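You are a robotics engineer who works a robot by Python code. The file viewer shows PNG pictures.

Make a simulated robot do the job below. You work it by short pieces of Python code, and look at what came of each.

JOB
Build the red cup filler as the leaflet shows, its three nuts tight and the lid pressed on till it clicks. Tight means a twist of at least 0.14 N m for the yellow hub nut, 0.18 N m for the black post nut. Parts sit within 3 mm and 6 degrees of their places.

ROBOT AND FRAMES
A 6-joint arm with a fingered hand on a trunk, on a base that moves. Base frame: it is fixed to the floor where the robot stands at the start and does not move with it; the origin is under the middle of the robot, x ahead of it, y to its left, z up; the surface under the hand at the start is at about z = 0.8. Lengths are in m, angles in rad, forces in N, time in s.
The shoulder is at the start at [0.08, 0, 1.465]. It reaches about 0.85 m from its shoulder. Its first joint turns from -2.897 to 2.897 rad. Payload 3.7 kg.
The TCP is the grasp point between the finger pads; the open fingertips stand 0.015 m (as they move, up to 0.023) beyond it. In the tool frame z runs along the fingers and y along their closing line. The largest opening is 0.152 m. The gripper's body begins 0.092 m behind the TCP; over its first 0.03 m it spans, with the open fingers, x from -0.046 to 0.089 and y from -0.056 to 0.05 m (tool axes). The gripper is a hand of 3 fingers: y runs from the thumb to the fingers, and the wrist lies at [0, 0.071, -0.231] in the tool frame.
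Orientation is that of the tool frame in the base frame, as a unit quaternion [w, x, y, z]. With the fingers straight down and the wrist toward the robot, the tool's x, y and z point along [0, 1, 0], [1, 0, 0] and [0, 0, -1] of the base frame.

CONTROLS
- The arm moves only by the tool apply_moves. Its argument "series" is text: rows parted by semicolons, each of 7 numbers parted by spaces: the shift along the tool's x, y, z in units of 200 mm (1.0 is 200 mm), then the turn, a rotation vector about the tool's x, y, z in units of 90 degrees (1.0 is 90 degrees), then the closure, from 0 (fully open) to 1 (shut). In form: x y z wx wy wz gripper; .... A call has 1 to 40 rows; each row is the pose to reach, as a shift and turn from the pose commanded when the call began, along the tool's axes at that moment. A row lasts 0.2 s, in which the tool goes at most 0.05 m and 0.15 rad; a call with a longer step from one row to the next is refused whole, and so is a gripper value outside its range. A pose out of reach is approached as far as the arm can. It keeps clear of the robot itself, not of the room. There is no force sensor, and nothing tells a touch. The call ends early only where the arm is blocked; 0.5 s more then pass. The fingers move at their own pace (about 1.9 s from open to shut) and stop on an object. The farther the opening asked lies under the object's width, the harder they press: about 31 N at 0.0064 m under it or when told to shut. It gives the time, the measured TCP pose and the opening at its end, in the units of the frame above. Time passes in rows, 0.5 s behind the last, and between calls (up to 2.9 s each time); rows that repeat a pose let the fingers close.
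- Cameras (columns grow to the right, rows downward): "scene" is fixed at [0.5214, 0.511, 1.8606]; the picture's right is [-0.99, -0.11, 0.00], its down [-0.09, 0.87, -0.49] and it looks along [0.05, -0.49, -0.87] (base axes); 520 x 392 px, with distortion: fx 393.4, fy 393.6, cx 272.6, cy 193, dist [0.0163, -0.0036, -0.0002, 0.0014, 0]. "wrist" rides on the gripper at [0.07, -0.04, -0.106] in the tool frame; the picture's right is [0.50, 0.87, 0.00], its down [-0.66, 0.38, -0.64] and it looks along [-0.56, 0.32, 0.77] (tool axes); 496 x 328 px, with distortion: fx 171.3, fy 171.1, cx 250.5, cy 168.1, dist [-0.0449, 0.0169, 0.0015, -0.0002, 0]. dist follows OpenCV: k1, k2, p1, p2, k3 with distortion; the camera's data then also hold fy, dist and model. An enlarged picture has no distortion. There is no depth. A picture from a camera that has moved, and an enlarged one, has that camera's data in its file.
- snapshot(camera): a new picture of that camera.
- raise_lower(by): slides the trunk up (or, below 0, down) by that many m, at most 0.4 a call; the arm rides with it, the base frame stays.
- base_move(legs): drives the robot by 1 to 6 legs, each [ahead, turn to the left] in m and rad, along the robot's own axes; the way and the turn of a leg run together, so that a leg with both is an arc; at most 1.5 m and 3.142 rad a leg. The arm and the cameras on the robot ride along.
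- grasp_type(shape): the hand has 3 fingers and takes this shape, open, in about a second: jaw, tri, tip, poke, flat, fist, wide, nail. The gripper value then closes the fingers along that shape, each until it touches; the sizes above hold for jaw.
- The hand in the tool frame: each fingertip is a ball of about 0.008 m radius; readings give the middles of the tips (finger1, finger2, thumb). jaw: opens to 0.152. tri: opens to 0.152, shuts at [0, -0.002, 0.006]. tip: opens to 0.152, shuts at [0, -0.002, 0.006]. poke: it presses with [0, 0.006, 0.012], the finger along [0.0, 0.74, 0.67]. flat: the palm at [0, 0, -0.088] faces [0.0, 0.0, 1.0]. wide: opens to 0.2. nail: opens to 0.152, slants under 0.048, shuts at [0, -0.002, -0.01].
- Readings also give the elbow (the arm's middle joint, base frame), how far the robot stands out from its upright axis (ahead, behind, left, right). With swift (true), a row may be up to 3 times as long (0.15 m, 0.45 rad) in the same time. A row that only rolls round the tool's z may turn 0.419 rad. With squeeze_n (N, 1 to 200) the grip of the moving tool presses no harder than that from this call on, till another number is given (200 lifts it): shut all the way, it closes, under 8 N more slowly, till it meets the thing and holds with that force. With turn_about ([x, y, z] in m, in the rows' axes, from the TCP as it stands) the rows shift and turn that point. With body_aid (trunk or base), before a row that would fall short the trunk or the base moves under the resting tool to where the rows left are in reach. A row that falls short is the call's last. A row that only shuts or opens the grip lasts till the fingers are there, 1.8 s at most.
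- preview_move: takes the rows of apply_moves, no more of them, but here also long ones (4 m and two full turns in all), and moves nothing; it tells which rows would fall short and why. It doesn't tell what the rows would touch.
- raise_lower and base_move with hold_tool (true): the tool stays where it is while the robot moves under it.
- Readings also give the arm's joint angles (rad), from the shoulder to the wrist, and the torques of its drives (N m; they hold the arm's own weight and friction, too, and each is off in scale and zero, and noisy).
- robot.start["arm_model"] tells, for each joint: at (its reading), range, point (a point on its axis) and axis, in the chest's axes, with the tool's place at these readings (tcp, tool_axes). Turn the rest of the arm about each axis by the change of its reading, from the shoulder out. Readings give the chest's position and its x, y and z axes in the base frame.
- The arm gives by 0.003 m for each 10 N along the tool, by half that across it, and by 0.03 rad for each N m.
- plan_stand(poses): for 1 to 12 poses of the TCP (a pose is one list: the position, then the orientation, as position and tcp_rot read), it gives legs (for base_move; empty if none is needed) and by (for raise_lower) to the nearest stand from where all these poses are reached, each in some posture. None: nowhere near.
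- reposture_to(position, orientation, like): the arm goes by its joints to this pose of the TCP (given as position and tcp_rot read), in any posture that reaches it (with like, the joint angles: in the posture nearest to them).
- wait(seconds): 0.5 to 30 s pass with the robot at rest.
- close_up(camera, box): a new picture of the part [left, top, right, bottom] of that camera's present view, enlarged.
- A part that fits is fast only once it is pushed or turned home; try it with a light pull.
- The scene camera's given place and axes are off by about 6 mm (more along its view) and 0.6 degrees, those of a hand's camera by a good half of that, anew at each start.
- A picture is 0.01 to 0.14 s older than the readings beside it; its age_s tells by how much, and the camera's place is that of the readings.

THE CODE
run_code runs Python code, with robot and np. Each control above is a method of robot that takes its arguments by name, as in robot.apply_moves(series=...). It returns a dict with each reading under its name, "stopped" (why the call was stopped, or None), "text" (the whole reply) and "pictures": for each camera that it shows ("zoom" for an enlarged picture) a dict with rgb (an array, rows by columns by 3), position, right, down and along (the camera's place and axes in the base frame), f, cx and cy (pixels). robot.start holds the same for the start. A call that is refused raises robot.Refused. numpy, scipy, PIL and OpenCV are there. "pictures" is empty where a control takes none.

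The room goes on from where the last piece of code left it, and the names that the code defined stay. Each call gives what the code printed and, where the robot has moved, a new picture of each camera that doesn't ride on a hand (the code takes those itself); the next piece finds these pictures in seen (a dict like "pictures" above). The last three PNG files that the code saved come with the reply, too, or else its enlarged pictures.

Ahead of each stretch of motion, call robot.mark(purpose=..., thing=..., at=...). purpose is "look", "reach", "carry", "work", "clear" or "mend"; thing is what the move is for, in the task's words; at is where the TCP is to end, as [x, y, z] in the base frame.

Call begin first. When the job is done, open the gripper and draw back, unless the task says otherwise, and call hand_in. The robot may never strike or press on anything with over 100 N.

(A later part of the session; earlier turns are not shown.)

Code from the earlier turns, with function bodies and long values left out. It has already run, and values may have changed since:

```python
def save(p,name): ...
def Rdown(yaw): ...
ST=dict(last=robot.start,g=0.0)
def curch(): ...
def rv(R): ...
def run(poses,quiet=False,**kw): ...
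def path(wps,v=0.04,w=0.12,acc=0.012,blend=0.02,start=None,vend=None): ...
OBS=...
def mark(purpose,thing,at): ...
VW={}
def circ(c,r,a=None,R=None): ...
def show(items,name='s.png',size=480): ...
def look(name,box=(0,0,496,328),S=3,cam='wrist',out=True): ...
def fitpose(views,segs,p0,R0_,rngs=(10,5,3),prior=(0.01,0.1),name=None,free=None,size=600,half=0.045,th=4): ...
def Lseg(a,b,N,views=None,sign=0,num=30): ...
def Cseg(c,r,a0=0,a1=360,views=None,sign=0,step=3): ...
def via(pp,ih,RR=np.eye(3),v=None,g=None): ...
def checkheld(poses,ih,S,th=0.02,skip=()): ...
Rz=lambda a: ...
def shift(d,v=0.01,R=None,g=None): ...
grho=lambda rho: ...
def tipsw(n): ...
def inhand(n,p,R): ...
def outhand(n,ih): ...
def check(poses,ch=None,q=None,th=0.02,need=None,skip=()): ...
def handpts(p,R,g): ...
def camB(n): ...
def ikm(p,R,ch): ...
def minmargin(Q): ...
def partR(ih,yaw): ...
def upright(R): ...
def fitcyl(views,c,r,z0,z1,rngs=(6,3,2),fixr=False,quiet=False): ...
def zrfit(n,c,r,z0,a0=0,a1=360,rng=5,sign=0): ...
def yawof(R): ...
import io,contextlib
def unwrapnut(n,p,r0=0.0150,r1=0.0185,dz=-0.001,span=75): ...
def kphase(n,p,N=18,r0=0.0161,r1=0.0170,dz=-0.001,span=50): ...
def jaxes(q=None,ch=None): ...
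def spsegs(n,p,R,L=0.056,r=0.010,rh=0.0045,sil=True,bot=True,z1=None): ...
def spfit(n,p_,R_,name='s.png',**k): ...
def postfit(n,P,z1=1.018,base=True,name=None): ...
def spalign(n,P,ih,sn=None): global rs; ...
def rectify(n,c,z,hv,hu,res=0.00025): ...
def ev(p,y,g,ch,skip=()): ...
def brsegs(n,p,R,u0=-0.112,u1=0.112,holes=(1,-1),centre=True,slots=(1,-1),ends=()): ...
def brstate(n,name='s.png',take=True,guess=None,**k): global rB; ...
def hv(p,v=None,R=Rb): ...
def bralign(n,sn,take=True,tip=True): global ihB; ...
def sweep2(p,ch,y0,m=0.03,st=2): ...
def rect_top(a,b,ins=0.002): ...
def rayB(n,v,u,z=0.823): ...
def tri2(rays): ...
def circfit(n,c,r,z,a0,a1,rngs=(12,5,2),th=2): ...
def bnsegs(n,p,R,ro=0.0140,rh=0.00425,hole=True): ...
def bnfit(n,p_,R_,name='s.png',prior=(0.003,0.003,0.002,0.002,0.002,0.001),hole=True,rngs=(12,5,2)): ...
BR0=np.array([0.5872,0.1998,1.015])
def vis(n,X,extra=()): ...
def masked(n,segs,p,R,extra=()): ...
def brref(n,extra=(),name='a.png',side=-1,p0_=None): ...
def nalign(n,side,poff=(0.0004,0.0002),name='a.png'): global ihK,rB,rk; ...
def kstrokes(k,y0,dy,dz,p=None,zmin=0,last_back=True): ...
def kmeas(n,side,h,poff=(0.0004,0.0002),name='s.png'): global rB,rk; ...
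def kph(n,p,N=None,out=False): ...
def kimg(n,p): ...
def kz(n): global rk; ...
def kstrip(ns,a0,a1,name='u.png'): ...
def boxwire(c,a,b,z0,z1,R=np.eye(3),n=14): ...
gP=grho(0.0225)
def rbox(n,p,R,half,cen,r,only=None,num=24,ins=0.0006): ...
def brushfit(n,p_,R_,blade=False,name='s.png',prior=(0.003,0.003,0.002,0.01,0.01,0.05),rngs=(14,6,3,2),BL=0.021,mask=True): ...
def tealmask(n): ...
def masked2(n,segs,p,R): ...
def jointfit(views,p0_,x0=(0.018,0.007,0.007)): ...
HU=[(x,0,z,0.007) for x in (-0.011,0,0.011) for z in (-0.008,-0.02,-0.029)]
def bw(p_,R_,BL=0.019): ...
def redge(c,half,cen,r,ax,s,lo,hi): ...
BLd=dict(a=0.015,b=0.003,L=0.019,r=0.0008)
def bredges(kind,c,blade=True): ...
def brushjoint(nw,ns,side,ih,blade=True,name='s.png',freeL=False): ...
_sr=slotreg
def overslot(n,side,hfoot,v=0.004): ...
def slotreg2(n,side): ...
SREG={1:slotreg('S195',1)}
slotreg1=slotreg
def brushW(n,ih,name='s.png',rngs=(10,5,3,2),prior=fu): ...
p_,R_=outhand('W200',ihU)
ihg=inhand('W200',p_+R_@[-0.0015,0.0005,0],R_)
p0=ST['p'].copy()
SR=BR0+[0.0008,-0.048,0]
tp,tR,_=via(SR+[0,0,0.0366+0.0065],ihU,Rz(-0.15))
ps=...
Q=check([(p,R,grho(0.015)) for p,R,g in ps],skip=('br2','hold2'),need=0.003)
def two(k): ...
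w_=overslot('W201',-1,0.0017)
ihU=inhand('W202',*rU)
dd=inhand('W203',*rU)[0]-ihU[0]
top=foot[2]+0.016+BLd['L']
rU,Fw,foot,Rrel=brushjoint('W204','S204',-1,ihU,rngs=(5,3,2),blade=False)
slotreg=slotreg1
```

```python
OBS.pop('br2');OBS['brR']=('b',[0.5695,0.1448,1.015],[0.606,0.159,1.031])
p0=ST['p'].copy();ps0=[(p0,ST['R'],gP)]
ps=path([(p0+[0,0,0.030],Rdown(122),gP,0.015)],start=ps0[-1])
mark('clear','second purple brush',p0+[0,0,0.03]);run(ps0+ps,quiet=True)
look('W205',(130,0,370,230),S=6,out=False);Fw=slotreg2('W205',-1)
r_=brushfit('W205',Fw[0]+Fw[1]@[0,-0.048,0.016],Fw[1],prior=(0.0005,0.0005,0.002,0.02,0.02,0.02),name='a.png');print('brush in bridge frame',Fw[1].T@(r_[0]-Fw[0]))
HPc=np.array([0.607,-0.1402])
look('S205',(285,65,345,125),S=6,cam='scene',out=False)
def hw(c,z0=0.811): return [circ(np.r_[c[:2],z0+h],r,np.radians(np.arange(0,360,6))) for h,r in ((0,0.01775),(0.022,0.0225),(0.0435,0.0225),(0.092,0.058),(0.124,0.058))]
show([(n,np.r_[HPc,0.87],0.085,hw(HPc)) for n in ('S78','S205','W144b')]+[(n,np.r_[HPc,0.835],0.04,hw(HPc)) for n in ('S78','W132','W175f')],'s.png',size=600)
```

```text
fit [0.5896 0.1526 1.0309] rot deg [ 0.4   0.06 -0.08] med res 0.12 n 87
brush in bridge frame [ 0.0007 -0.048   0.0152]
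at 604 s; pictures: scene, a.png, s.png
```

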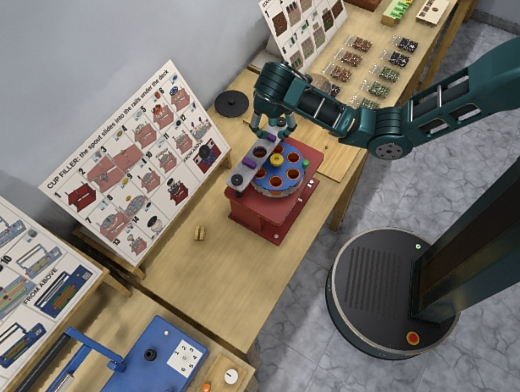

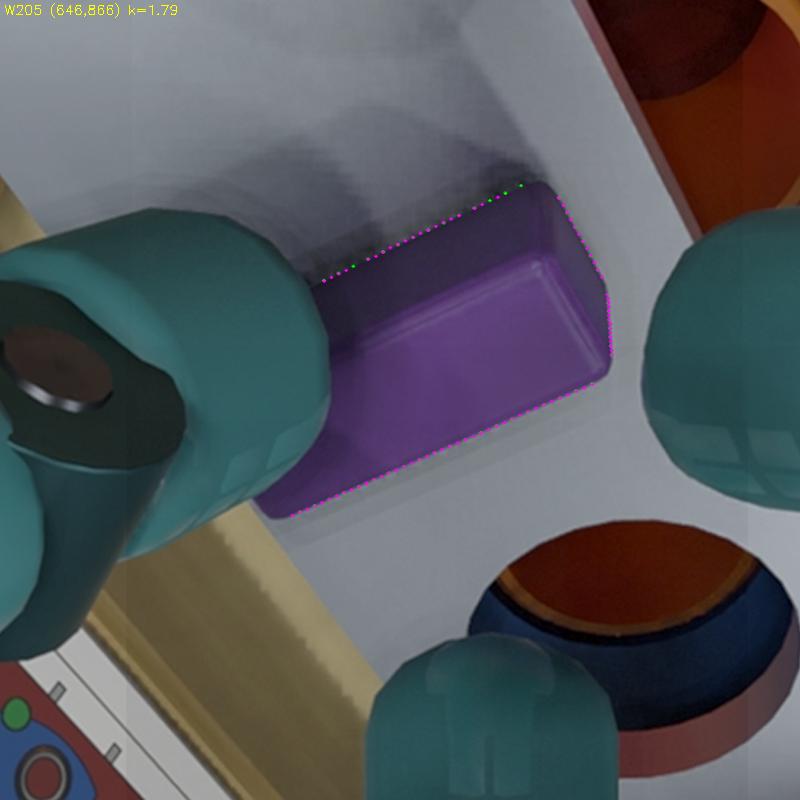

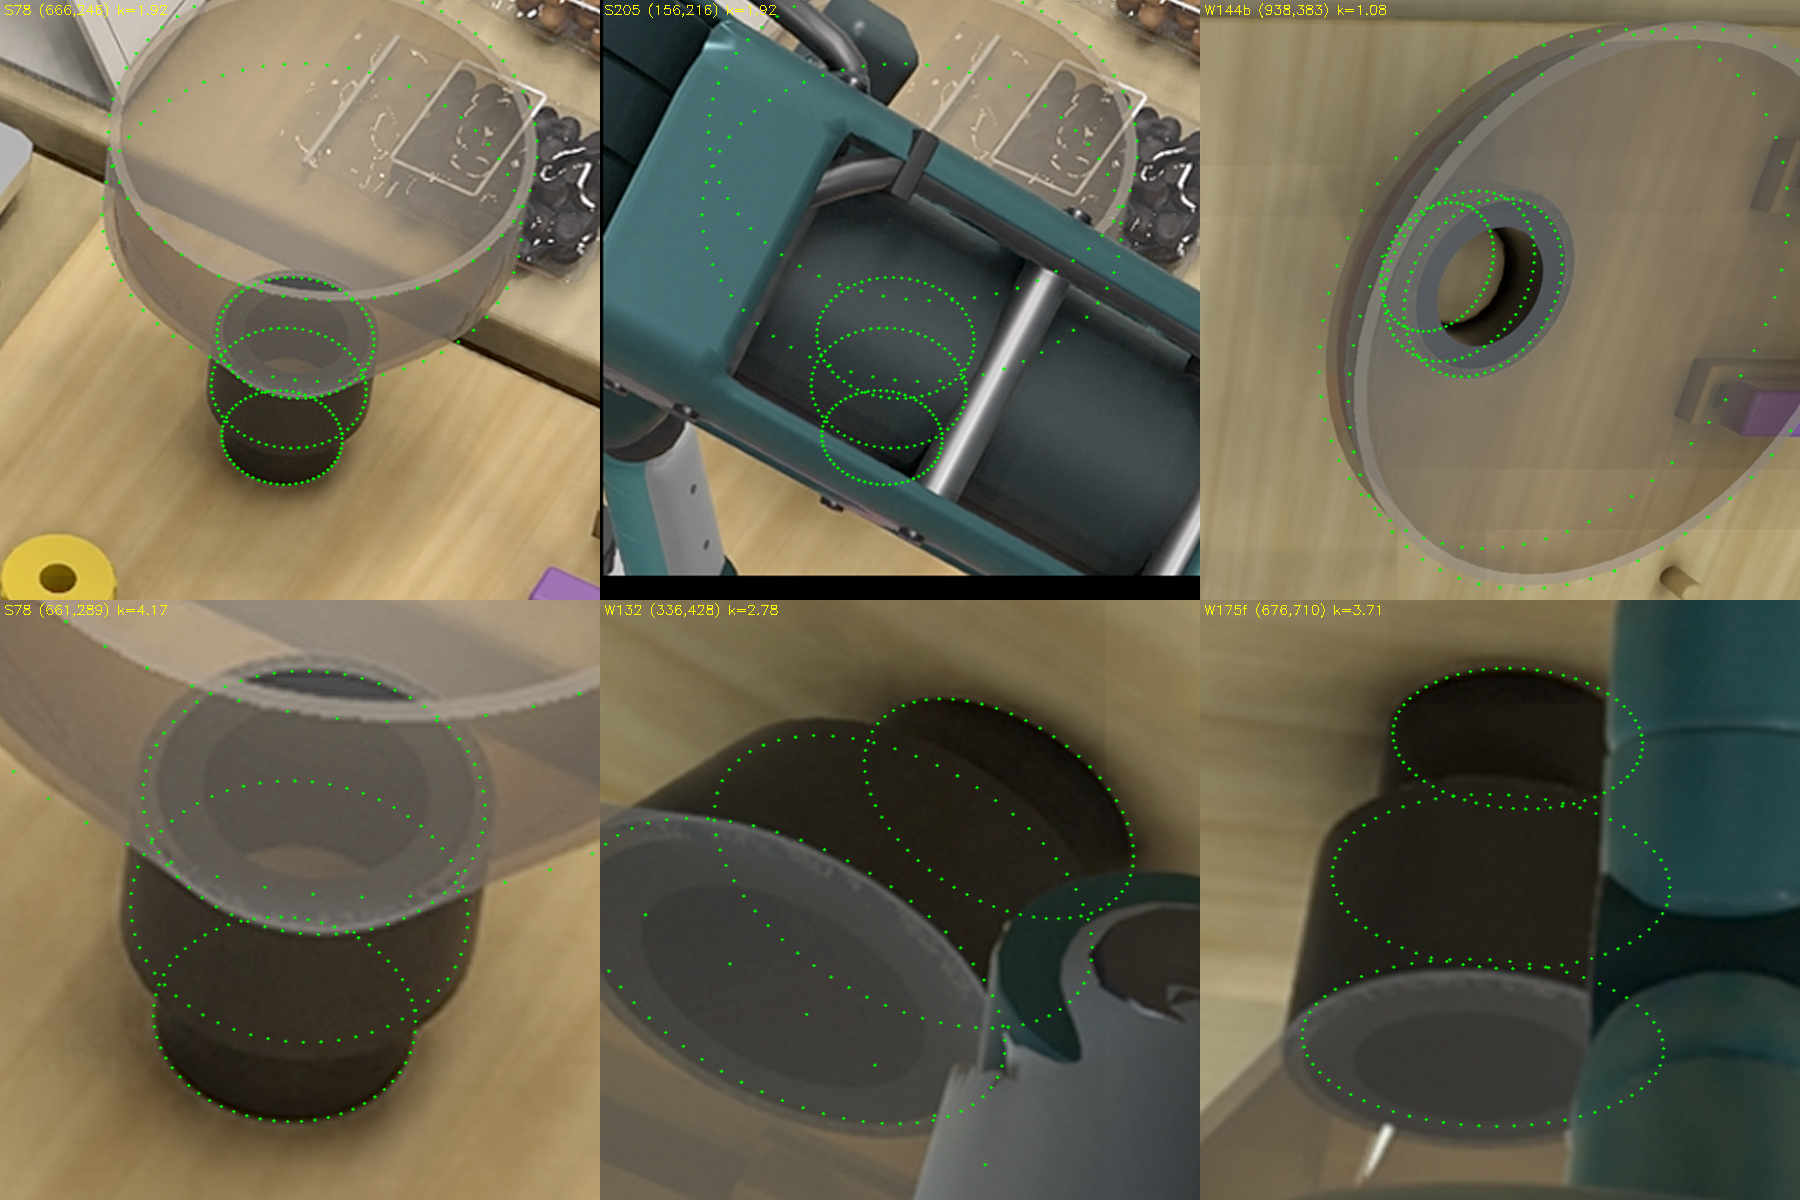

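```python
for rho in (0.064,0.072,0.076):
    S=handpts(np.zeros(3),np.eye(3),grho(rho));print(rho,[(round(float(np.linalg.norm(s[:2])),3),round(float(s[2]),3),round(float(s[3]),4)) for s in S[:9]])
for y in (120,130,140,150): print(y,ev(np.r_[HPc,0.925],y,grho(0.074),curch(),skip=[k for k in OBS if k.startswith('hop')]))
for z in (1.11,1.135,1.16): print(z,[(y,round(ikm(np.array([0.588,0.2,z]),Rdown(y),curch())[1],2)) for y in range(140,195,5)])
for u in (-0.14,-0.07,0,0.07,0.14): print(u,[(y,round(ikm(np.array([0.61,u,1.16]),Rdown(y),curch())[1],2)) for y in range(120,185,10)])
```

```text
0.064 [(0.066, 0.005, 0.0102), (0.066, -0.002, 0.0102), (0.067, -0.009, 0.0102), (0.067, -0.016, 0.012), (0.066, -0.027, 0.012), (0.065, -0.038, 0.012), (0.064, -0.05, 0.012), (0.054, -0.064, 0.012), (0.045, -0.078, 0.012)]
0.072 [(0.074, 0.005, 0.0102), (0.073, -0.002, 0.0102), (0.073, -0.009, 0.0102), (0.072, -0.017, 0.012), (0.07, -0.028, 0.012), (0.068, -0.039, 0.012), (0.065, -0.051, 0.012), (0.056, -0.065, 0.012), (0.046, -0.078, 0.012)]
0.076 [(0.078, 0.005, 0.0102), (0.077, -0.002, 0.0102), (0.076, -0.01, 0.0102), (0.075, -0.017, 0.012), (0.072, -0.029, 0.012), (0.069, -0.04, 0.012), (0.066, -0.052, 0.012), (0.056, -0.065, 0.012), (0.046, -0.078, 0.012)]
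120 (np.float64(0.76), np.float64(1.03), 88, 'hold2', 'fing')
130 (np.float64(0.54), np.float64(1.08), 86, 'prop2', 'fing')
140 (np.float64(0.31), np.float64(1.11), 88, 'prop2', 'fing')
150 (np.float64(0.06), np.float64(1.13), 89, 'hold2', 'fing')
1.11 [(140, np.float64(0.18)), (145, np.float64(0.22)), (150, np.float64(0.25)), (155, np.float64(0.27)), (160, np.float64(0.3)), (165, np.float64(0.32)), (170, np.float64(0.27)), (175, np.float64(0.2)), (180, np.float64(0.13)), (185, np.float64(0.05)), (190, -1)]
1.135 [(140, np.float64(0.12)), (145, np.float64(0.15)), (150, np.float64(0.18)), (155, np.float64(0.21)), (160, np.float64(0.23)), (165, np.float64(0.25)), (170, np.float64(0.25)), (175, np.float64(0.18)), (180, np.float64(0.11)), (185, np.float64(0.04)), (190, -1)]
1.16 [(140, np.float64(0.07)), (145, np.float64(0.1)), (150, np.float64(0.12)), (155, np.float64(0.15)), (160, np.float64(0.17)), (165, np.float64(0.19)), (170, np.float64(0.2)), (175, np.float64(0.16)), (180, np.float64(0.09)), (185, np.float64(0.03)), (190, -1)]
-0.14 [(120, np.float64(0.26)), (130, np.float64(0.25)), (140, np.float64(0.11)), (150, -1), (160, -1), (170, -1), (180, -1)]
-0.07 [(120, np.float64(0.17)), (130, np.float64(0.21)), (140, np.float64(0.2)), (150, np.float64(0.07)), (160, -1), (170, -1), (180, -1)]
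0 [(120, np.float64(0.1)), (130, np.float64(0.15)), (140, np.float64(0.19)), (150, np.float64(0.17)), (160, np.float64(0.04)), (170, -1), (180, -1)]
0.07 [(120, np.float64(0.04)), (130, np.float64(0.1)), (140, np.float64(0.15)), (150, np.float64(0.19)), (160, np.float64(0.15)), (170, np.float64(0.01)), (180, -1)]
0.14 [(120, np.float64(0.01)), (130, np.float64(0.07)), (140, np.float64(0.13)), (150, np.float64(0.17)), (160, np.float64(0.21)), (170, np.float64(0.13)), (180, -1)]
at 604 s; pictures: none, as the robot has not moved
```

```python
gH=grho(0.074);HT=np.array([0.6075,-0.1402,0.935])
ps=path([(np.array([0.585,0.09,1.072]),Rdown(125),grho(0.035)),(np.array([0.605,-0.11,1.045]),Rdown(128),gH),(HT+[-0.0003,0.0003,0.035],Rdown(128),gH,0.025)],v=0.04,blend=0.025)
Q=check(ps,need=0.004);print(minmargin(Q),len(ps));assert minmargin(Q)>0.02
mark('reach','hopper',HT-[0,0,0.0075]);run(ps)
look('W206',(60,0,440,300),S=4);look('S206',(285,65,345,125),S=6,cam='scene')
```

```text
rows 13 ik err 1e-05 limit margin 0.172 max step 0.09 end q [ 0.63  0.49  0.    1.25 -0.4  -1.16 -2.5 ]
  near: {'brR': (15.8, 0, 'fing')}
0.1721332581413375 13
t 607.2 tcp [ 0.607  -0.1404  0.9712] err mm [-0.163  -0.4619  1.2   ] rot err deg [-0.12  0.2   0.05] w 0.132 stop None
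  q [0.621, 0.492, 0.0, 1.251, -0.407, -1.171, -2.496] tau [-0.4, 10.41, -0.2, 2.95, -0.45, 0.56, -0.03] chest [0.0552 0.0309 1.4762] tips [[0.0646, 0.0371, 0.0061], [-0.0637, 0.0366, 0.007], [0.0006, -0.0739, 0.0055]]
at 607 s; pictures: scene, W206.png, S206.png
```

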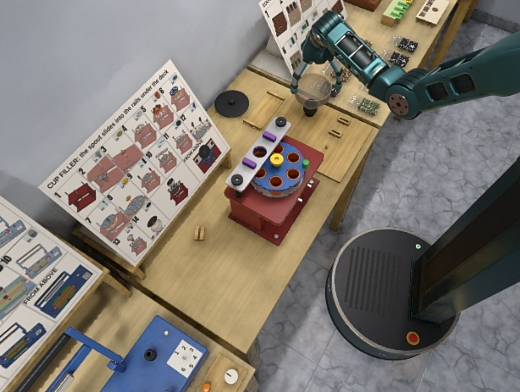

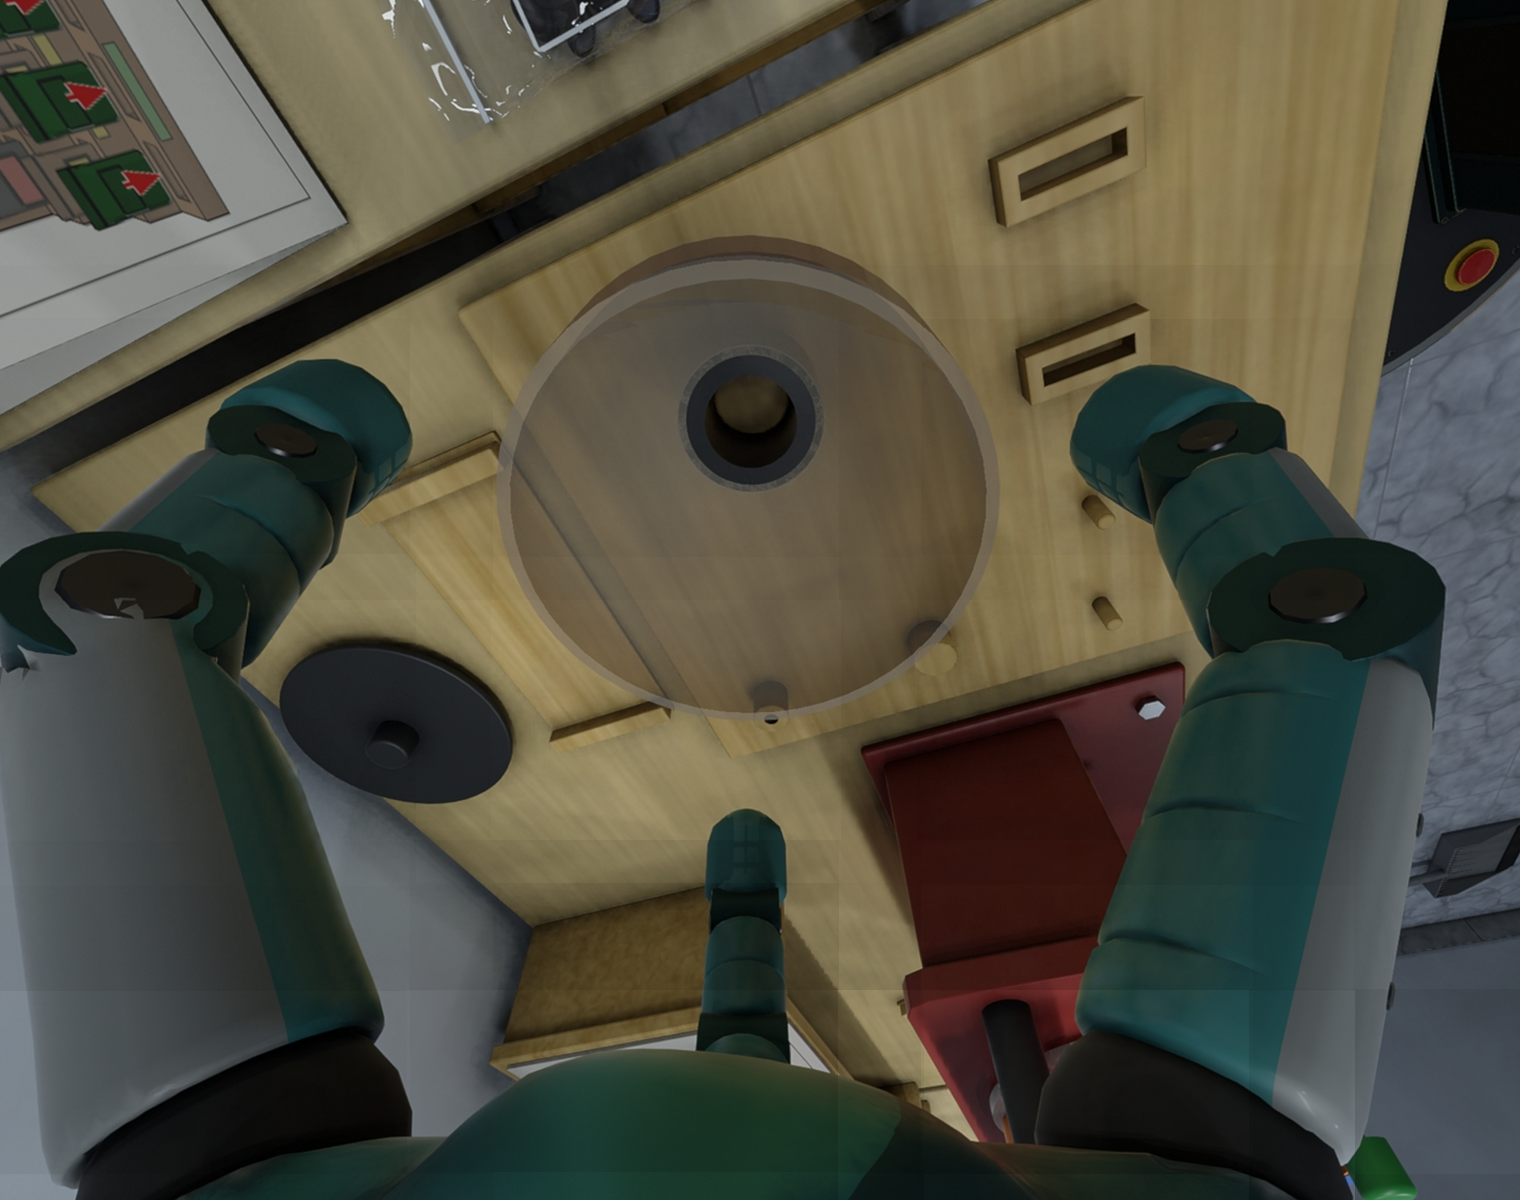

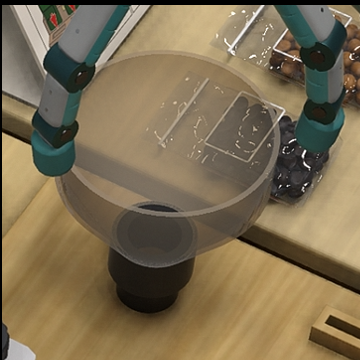

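```python
azw=np.degrees(np.arctan2(*(camB('W206')-HT)[[1,0]]));azs=np.degrees(np.arctan2(*(camB('S206')-HT)[[1,0]]))
print('rim out',circfit('W206',HT,0.058,0.935,azw+50,azw+310,rngs=(6,3,2)),'rim in',circfit('W206',HT,0.055,0.935,0,360,rngs=(6,3,2)))
print('S rim out',circfit('S206',HT,0.058,0.935,azs-50,azs+50,rngs=(3,2)),circfit('S78',HT,0.058,0.935,azs+100,azs+260,rngs=(3,2)))
c=circfit('W206',HT,0.055,0.935,0,360,rngs=(6,3,2))[0][:2]
for r,z,a0,a1 in ((0.015,0.856,0,360),(0.0208,0.856,0,360),(0.015,0.811,azw+125,azw+235)): print('W',r,z,zrfit('W206',c,r,z,a0,a1,rng=8))
cs=circfit('S78',HT,0.018,0.811,azs-80,azs+80,rngs=(3,2));print('foot',cs, 'collar',fitcyl(['S78'],HT,0.024,0.833,0.845,rngs=(4,2)),zrfit('S78',cs[0][:2],0.024,0.832,azs+45,azs+80,rng=3))
HM=[(0.058,0),(0.055,0),(0.015,-0.079),(0.0208,-0.079),(0.015,-0.124)]
show([('W206',np.r_[c,0.85],0.035,[circ(np.r_[c,0.935+z],r,np.radians(np.arange(0,360,8))) for r,z in HM]),('W206',np.r_[c,0.93],0.08,[circ(np.r_[c,0.935+z],r,np.radians(np.arange(0,360,4))) for r,z in HM])],'s.png',size=800)
```

```text
rim out (array([ 0.6069, -0.1406,  0.0578]), 87) rim in (array([ 0.6069, -0.1406,  0.0548]), 120)
S rim out (array([ 0.6069, -0.14  ,  0.0579]), 34) (array([ 0.6068, -0.1399,  0.0579]), 47)
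W 0.015 0.856 (np.float64(0.8567), np.float64(0.0149), np.float64(0.13), 120)
W 0.0208 0.856 (np.float64(0.8567), np.float64(0.0209), np.float64(0.08), 120)
W 0.015 0.811 (np.float64(0.8112), np.float64(0.0171), np.float64(0.59), 6)
cyl [ 0.607  -0.1404] dia 47.7 res 0.1 [('S78', 1, 20), ('S78', -1, 20)]
foot (array([ 0.6068, -0.14  ,  0.0177]), 54) collar (array([ 0.607 , -0.1404]), np.float64(0.023850976069673752)) (np.float64(0.831), np.float64(0.0237), np.float64(0.11), 12)
at 607 s; pictures: s.png
```

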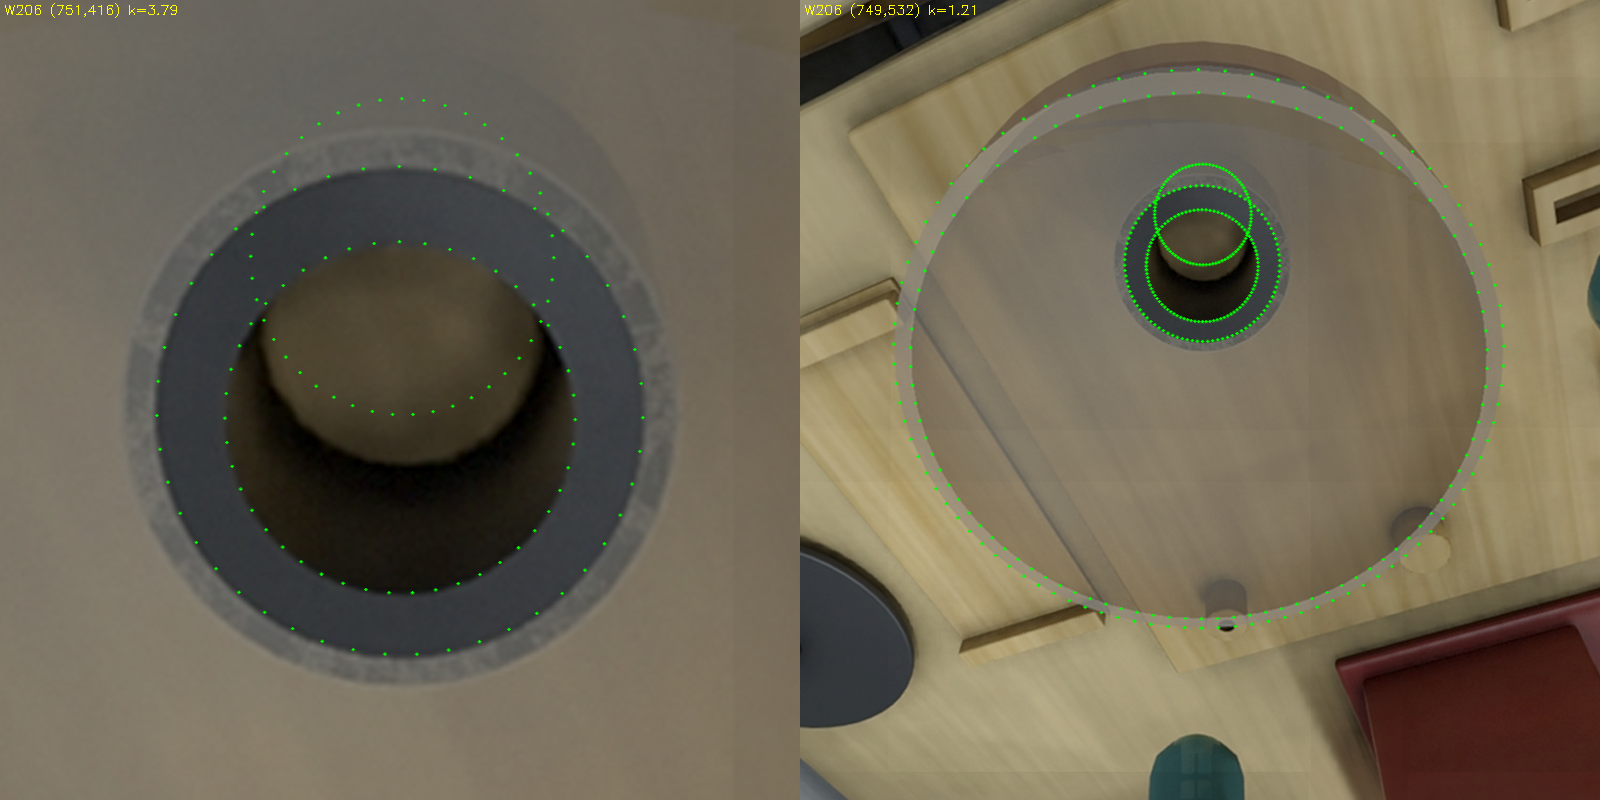

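```python
def hopfit(n,p_,R_,name='s.png',prior=(0.003,0.003,0.003,0.03,0.03,0.001),rngs=(10,4,2)):
    d=R_.T@(camB(n)-p_);az=np.degrees(np.arctan2(d[1],d[0]))
    sg=masked2(n,[Cseg([0,0,0],0.0578,az+45,az+315,step=2),Cseg([0,0,0],0.0548,step=2)],p_,R_)+[Cseg([0,0,-0.0783],0.0149,step=4),Cseg([0,0,-0.0783],0.0209,step=4)]
    return fitpose([n],sg,p_,R_,rngs=rngs,prior=prior,th=2,name=name,half=0.085,size=800)
rH=hopfit('W206',np.r_[c,0.935],np.eye(3),name=None);tp,tR=tipsw('W206');d=rH[0]-[0,0,0.0075]-tp;print(d)
run(path([shift([d[0],d[1],-0.015],0.015),shift(d,0.012)],blend=0.004))
look('W207',(90,20,410,260),S=4,out=False);rH=hopfit('W207',*rH);print(inhand('W207',*rH)[0])
```

```text
fit [ 0.6069 -0.1406  0.935 ] rot deg [-0.03  0.01  0.  ] med res 0.14 n 494
[-0.0005  0.     -0.0431]
t 608.5 tcp [ 0.6086 -0.1392  0.9275] err mm [1.8984 0.6525 0.622 ] rot err deg [-0.12  0.2   0.05] w 0.1323 stop None
  q [0.621, 0.499, 0.0, 1.075, -0.443, -1.016, -2.416] tau [-0.56, 10.37, 0.57, 3.86, -0.34, 0.46, -0.11] chest [0.0554 0.0308 1.4762] tips [[0.0646, 0.0371, 0.0061], [-0.0637, 0.0366, 0.007], [0.0006, -0.0739, 0.0055]]
fit [ 0.6083 -0.1403  0.935 ] rot deg [ 0.03 -0.02  0.  ] med res 0.16 n 483
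[ 0.0002  0.0001 -0.0082]
at 608 s; pictures: scene, s.png
```

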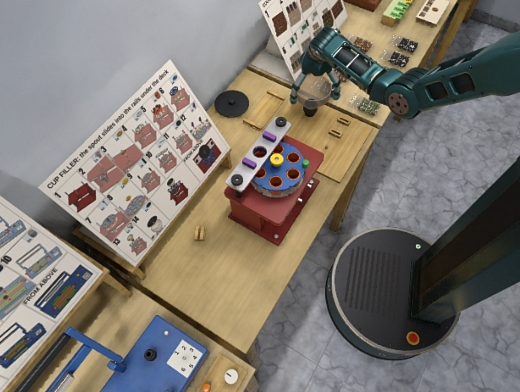

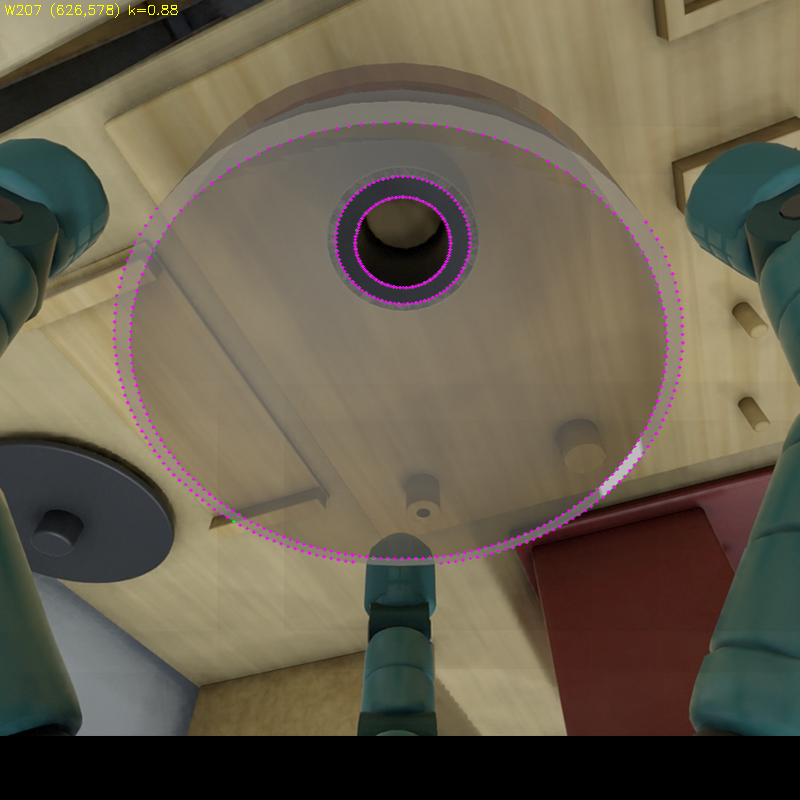

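```python
pg=ST['p'].copy();Rg=ST['R']
run([(pg,Rg,grho(0.068)),(pg,Rg,0.45),(pg,Rg,0.45),(pg,Rg,0.45)],squeeze_n=9)
look('W208',(90,20,410,260),S=4,out=False);rH=hopfit('W208',*rH,name=None);ihH=inhand('W208',*rH);print(ihH[0])
assert np.degrees(np.linalg.norm(rv(rH[1])))<2
mark('carry','hopper',(0.588,0.2,1.111))
run([(pg,Rg,0.45)]+path([shift([0,0,0.028])],v=0.007))
look('W209',(90,20,410,260),S=4,out=False);rH=hopfit('W209',*outhand('W209',ihH));ihH=inhand('W209',*rH);print(ihH[0])
```

```text
t 610.2 tcp [ 0.6082 -0.1393  0.9275] err mm [1.4934 0.5752 0.622 ] rot err deg [-0.12  0.2   0.05] w 0.1114 stop None
  q [0.621, 0.497, 0.0, 1.077, -0.443, -1.016, -2.416] tau [0.25, 10.81, 0.16, 3.6, -0.37, 0.45, -0.06] chest [0.0552 0.0307 1.4762] tips [[0.0528, 0.0307, 0.0061], [-0.0554, 0.0327, 0.0052], [-0.0002, -0.0655, 0.0062]]
fit [ 0.6103 -0.141   0.9352] rot deg [0.4  0.84 0.  ] med res 0.17 n 441
[-0.0013 -0.0018 -0.0084]
t 611.6 tcp [ 0.6078 -0.1388  0.9556] err mm [1.0598 1.0357 0.722 ] rot err deg [-0.12  0.2   0.05] w 0.1114 stop None
  q [0.621, 0.49, 0.0, 1.197, -0.417, -1.117, -2.47] tau [-0.19, 11.18, -0.01, 3.21, -0.33, 0.46, -0.15] chest [0.0554 0.0307 1.4762] tips [[0.0528, 0.0307, 0.0061], [-0.0554, 0.0327, 0.0052], [-0.0002, -0.0655, 0.0062]]
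fit [ 0.6098 -0.1402  0.9636] rot deg [ 0.49  0.68 -0.1 ] med res 0.17 n 448
[-0.0013 -0.0019 -0.0083]
at 612 s; pictures: scene, s.png
```

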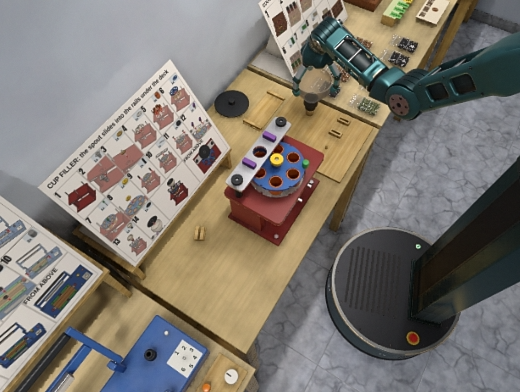

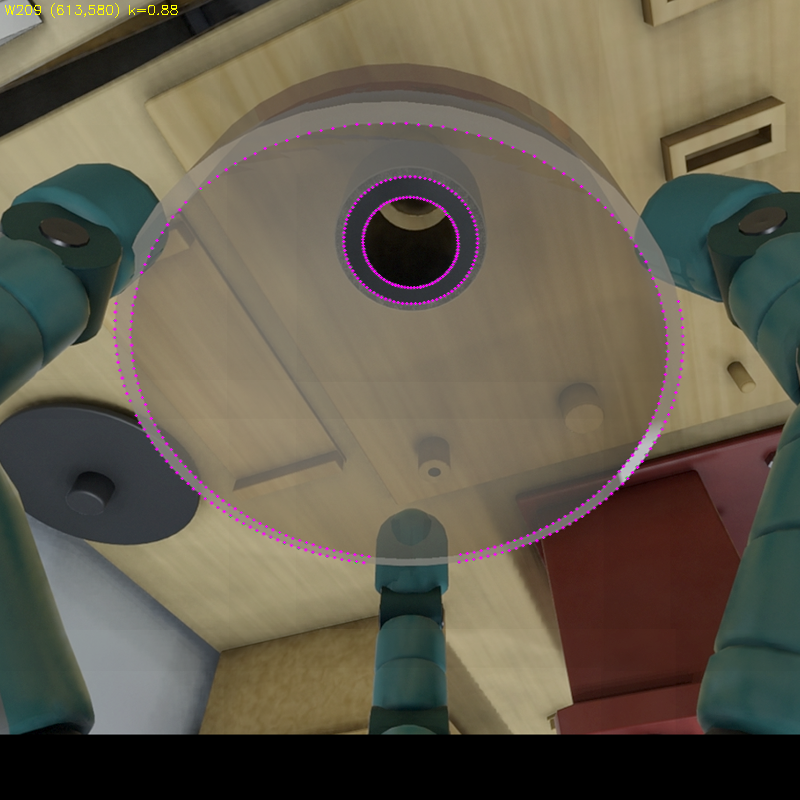

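```python
HH=[(r*np.cos(a),r*np.sin(a),z,0.003) for r,z in ((0.015,-0.121),(0.021,-0.101),(0.021,-0.08),(0.038,-0.056),(0.055,-0.032),(0.055,-0.003)) for a in np.radians(np.arange(0,360,20))]
p0=ST['p'].copy();HB0=np.array([0.588,0.2,1.015])
tp,tR,_=via(HB0+[-0.0005,0,0.124+0.007],ihH,partR(ihH,162))
ps=path([(p0+[0,0.003,0.10],Rdown(128),None,0.035),(np.array([0.605,-0.05,1.165]),Rdown(134),None),(np.array([0.592,0.13,1.170]),Rdown(154),None),(tp+[0,-0.003,0.028],tR,None),(tp,tR,None,0.012)],v=0.04,acc=0.009,blend=0.02)
hs=[k for k in OBS if k.startswith('hop')]
Q=check([(p,R,grho(0.064)) for p,R,g in ps],skip=hs,need=0.003);checkheld(ps,ihH,HH,skip=hs);print(minmargin(Q),len(ps));assert minmargin(Q)>0.02
run(ps)
def twoH(k): look('W%d'%k,(90,0,410,260),S=4,out=False);look('S%d'%k,(228,108,298,183),S=6,cam='scene',out=False)
twoH(210);rH=hopfit('W210',*outhand('W210',ihH),name=None);ihH=inhand('W210',*rH);print(ihH[0])
save(VW['W210'],'a.png');show([('S210',HB0+[0,0,0.04],0.07)],'s.png',size=800)
```

```text
rows 18 ik err 1e-05 limit margin 0.123 max step 0.11 end q [-0.1   0.56  0.    1.81 -0.46 -1.77 -2.65]
  near: {}
  held near: {'bridge': (np.float64(7.0), 17), 'ynut': (np.float64(14.9), 17)}
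0.12297088226982278 18
t 615.6 tcp [0.5867 0.1997 1.1385] err mm [1.263  0.3281 0.8433] rot err deg [-0.17  0.    0.12] w 0.1113 stop None
  q [-0.098, 0.562, 0.0, 1.805, -0.456, -1.77, -2.649] tau [0.83, 10.99, 0.43, 3.19, -0.28, 0.73, -0.06] chest [0.0554 0.031  1.4762] tips [[0.0528, 0.0307, 0.0061], [-0.0554, 0.0327, 0.0052], [-0.0002, -0.0655, 0.0062]]
fit [0.5889 0.2001 1.1461] rot deg [-0.17  0.11 34.09] med res 0.16 n 438
[-0.0015 -0.0021 -0.0083]
at 616 s; pictures: scene, a.png, s.png
```

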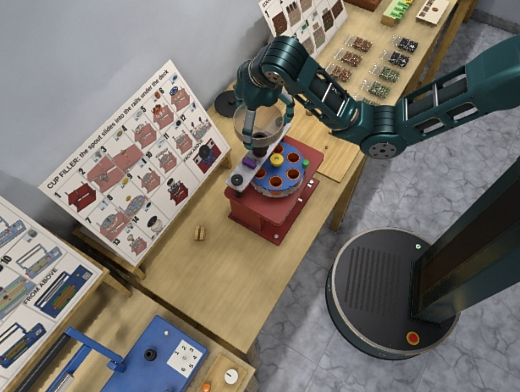

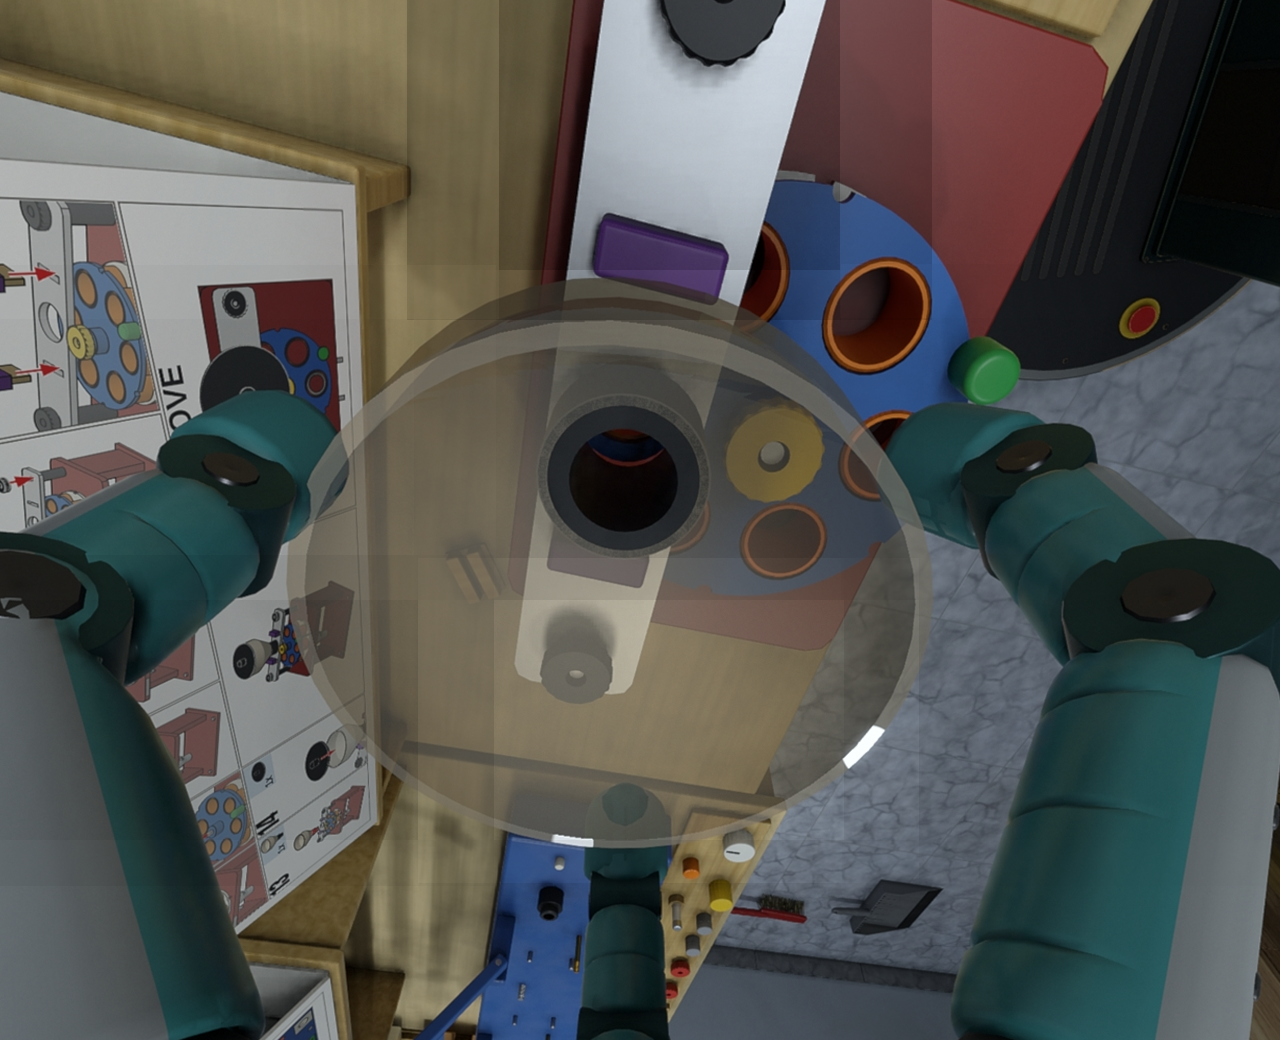

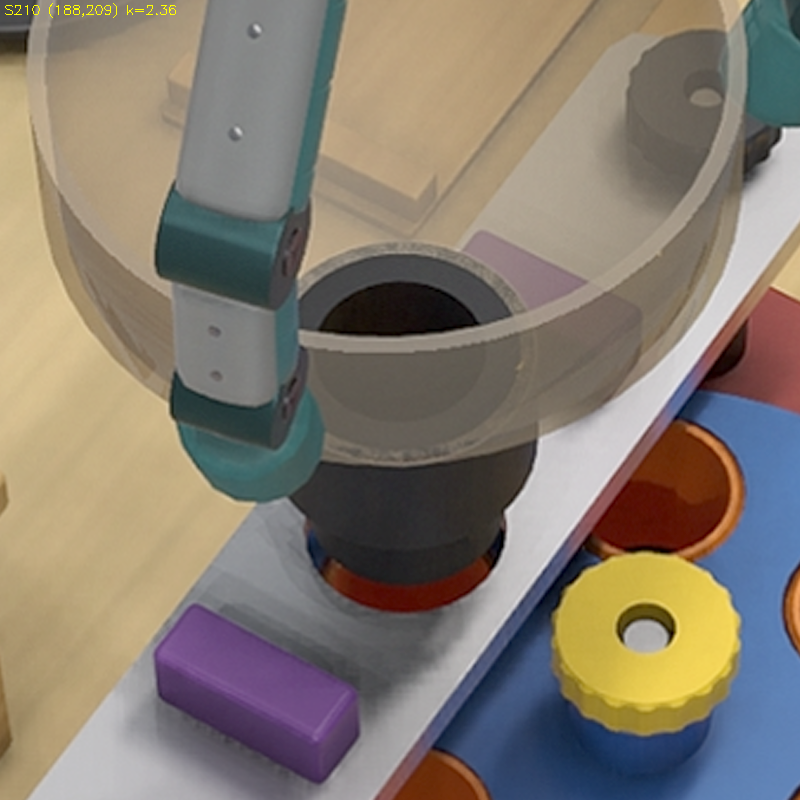

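```python
def hopalign(k,foot_vis=True):
    global rH,ihH
    n,sn='W%d'%k,'S%d'%k
    with contextlib.redirect_stdout(io.StringIO()):
        rH=hopfit(n,*outhand(n,ihH),name=None);ihH=inhand(n,*rH)
        L=lambda a,b,N,k=14,sign=0:Lseg(np.array(a,float),np.array(b,float),np.array(N,float),num=k,sign=sign)
        sg=[L([s*0.026,-0.105,0],[s*0.026,-0.045,0],[s,0,0],40,-1) for s in (1,-1)]+[L([s*0.026,0.04,0],[s*0.026,0.11,0],[s,0,0],30,-1) for s in (1,-1)]+[Cseg([-0.0500,-0.0001,0.0063],0.00535,step=8),Cseg([-0.0500,-0.0001,0.0063],0.0161,40,140,step=4)]
        Fw=fitpose([n],sg,HB0+[0.0005,0,0.0005],Rz(-0.2),rngs=(8,4,2),prior=(0.003,0.003,0.001,0.001,0.001,0.003),th=2,name='a.png',half=0.12,size=800)
        az=np.degrees(np.arctan2(*(camB(sn)-HB0)[[1,0]]))
        Fs=fitpose([sn],[Cseg([0,0,0],0.0184,az-75,az+75,step=3,sign=1),L([-0.026,-0.06,0],[-0.026,0.06,0],[-1,0,0],40,-1)],HB0+[0.0003,-0.0004,0],Rz(-0.12),rngs=(4,2),prior=(0.003,0.003,0.0001,0.0005,0.0005,0.002),th=2)
    foot=rH[0]+rH[1]@[0,0,-0.124];dw=foot-Fw[0];print(n,'wrist foot-hole',(dw*1000).round(2),'tilt',np.degrees(rH[1][:2,2]).round(2),'in hand',ihH[0],'reg',Fw[0])
    if foot_vis:
        with contextlib.redirect_stdout(io.StringIO()):
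            p_=Fs[0]+dw;sg=[Cseg([0,0,0],0.0177,az-80,az+80,step=3,sign=1),Cseg([0,0,0.0203],0.0238,az+45,az+88,step=3),Cseg([0,0,0.0203],0.0238,az-75,az-45,step=3),Cseg([0,0,0.0457],0.0149,az+125,az+235,step=4),Cseg([0,0,0.0457],0.0209,az+115,az+235,step=4)]
            fs=fitpose([sn],sg,p_,upright(rH[1]).T@rH[1] if False else np.eye(3),rngs=(4,2),prior=(0.003,0.003,0.0001,0.002,0.002,0.001),th=2,name='b.png',half=0.05,size=800)
        print('   scene foot-hole',((fs[0]-Fs[0])*1000).round(2))
    return dw,Fw
dw,Fw=hopalign(210)
```

```text
W210 wrist foot-hole [-0.08  0.18  5.38] tilt [0.05 0.19] in hand [-0.0015 -0.0021 -0.0083] reg [0.5888 0.1995 1.0167]
   scene foot-hole [ 0.4  -1.62  5.39]
at 616 s; pictures: a.png, b.png
```

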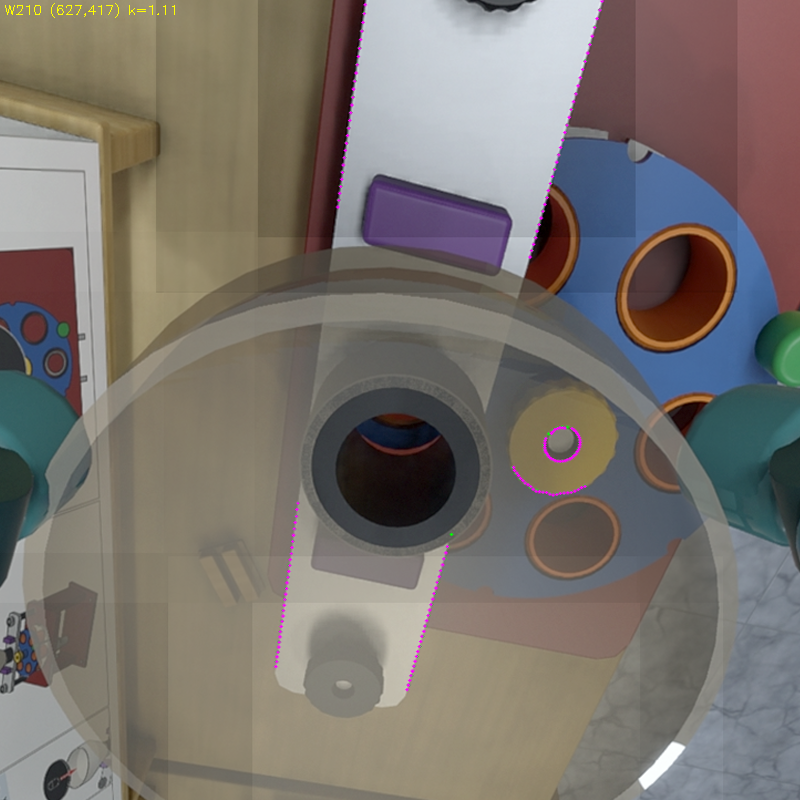

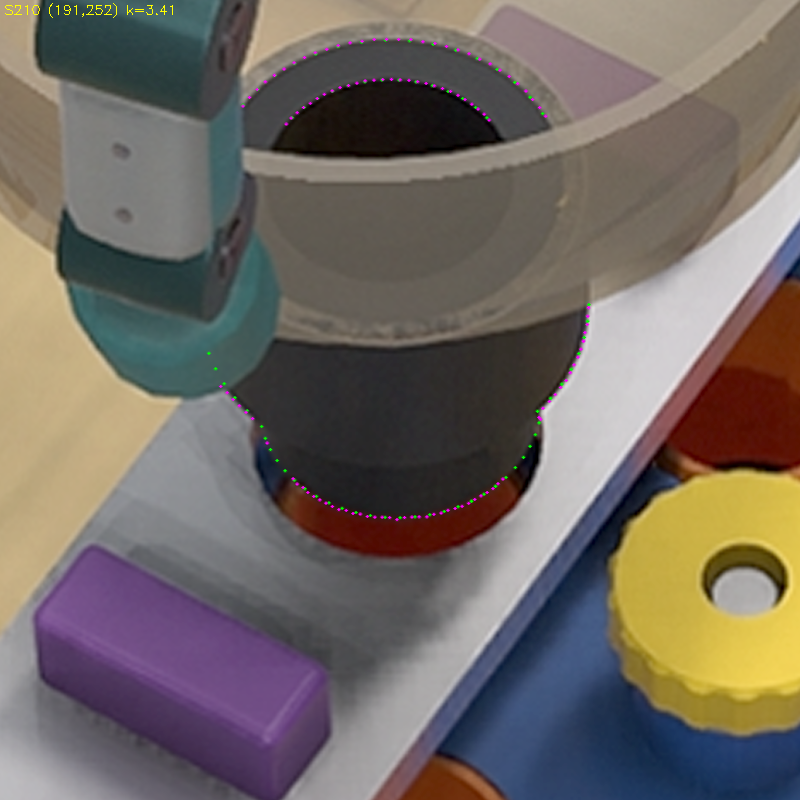

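```python
run(path([shift([0.0001,0.0005,-0.0055])],v=0.003));twoH(211);dw,Fw=hopalign(211)
```

```text
t 616.2 tcp [0.5847 0.2008 1.1328] err mm [-0.815   1.0062  0.6433] rot err deg [-0.17  0.    0.12] w 0.1113 stop None
  q [-0.099, 0.552, 0.0, 1.798, -0.456, -1.756, -2.639] tau [0.17, 10.95, 0.14, 3.14, -0.39, 0.53, -0.12] chest [0.0553 0.0311 1.4762] tips [[0.0528, 0.0307, 0.0061], [-0.0554, 0.0327, 0.0052], [-0.0002, -0.0655, 0.0062]]
W211 wrist foot-hole [-0.4   1.1  -0.24] tilt [ 0.04 -0.05] in hand [-0.0015 -0.0021 -0.0083] reg [0.5883 0.1998 1.0171]
   scene foot-hole [-0.6   1.03 -0.23]
at 616 s; pictures: scene, a.png, b.png
```

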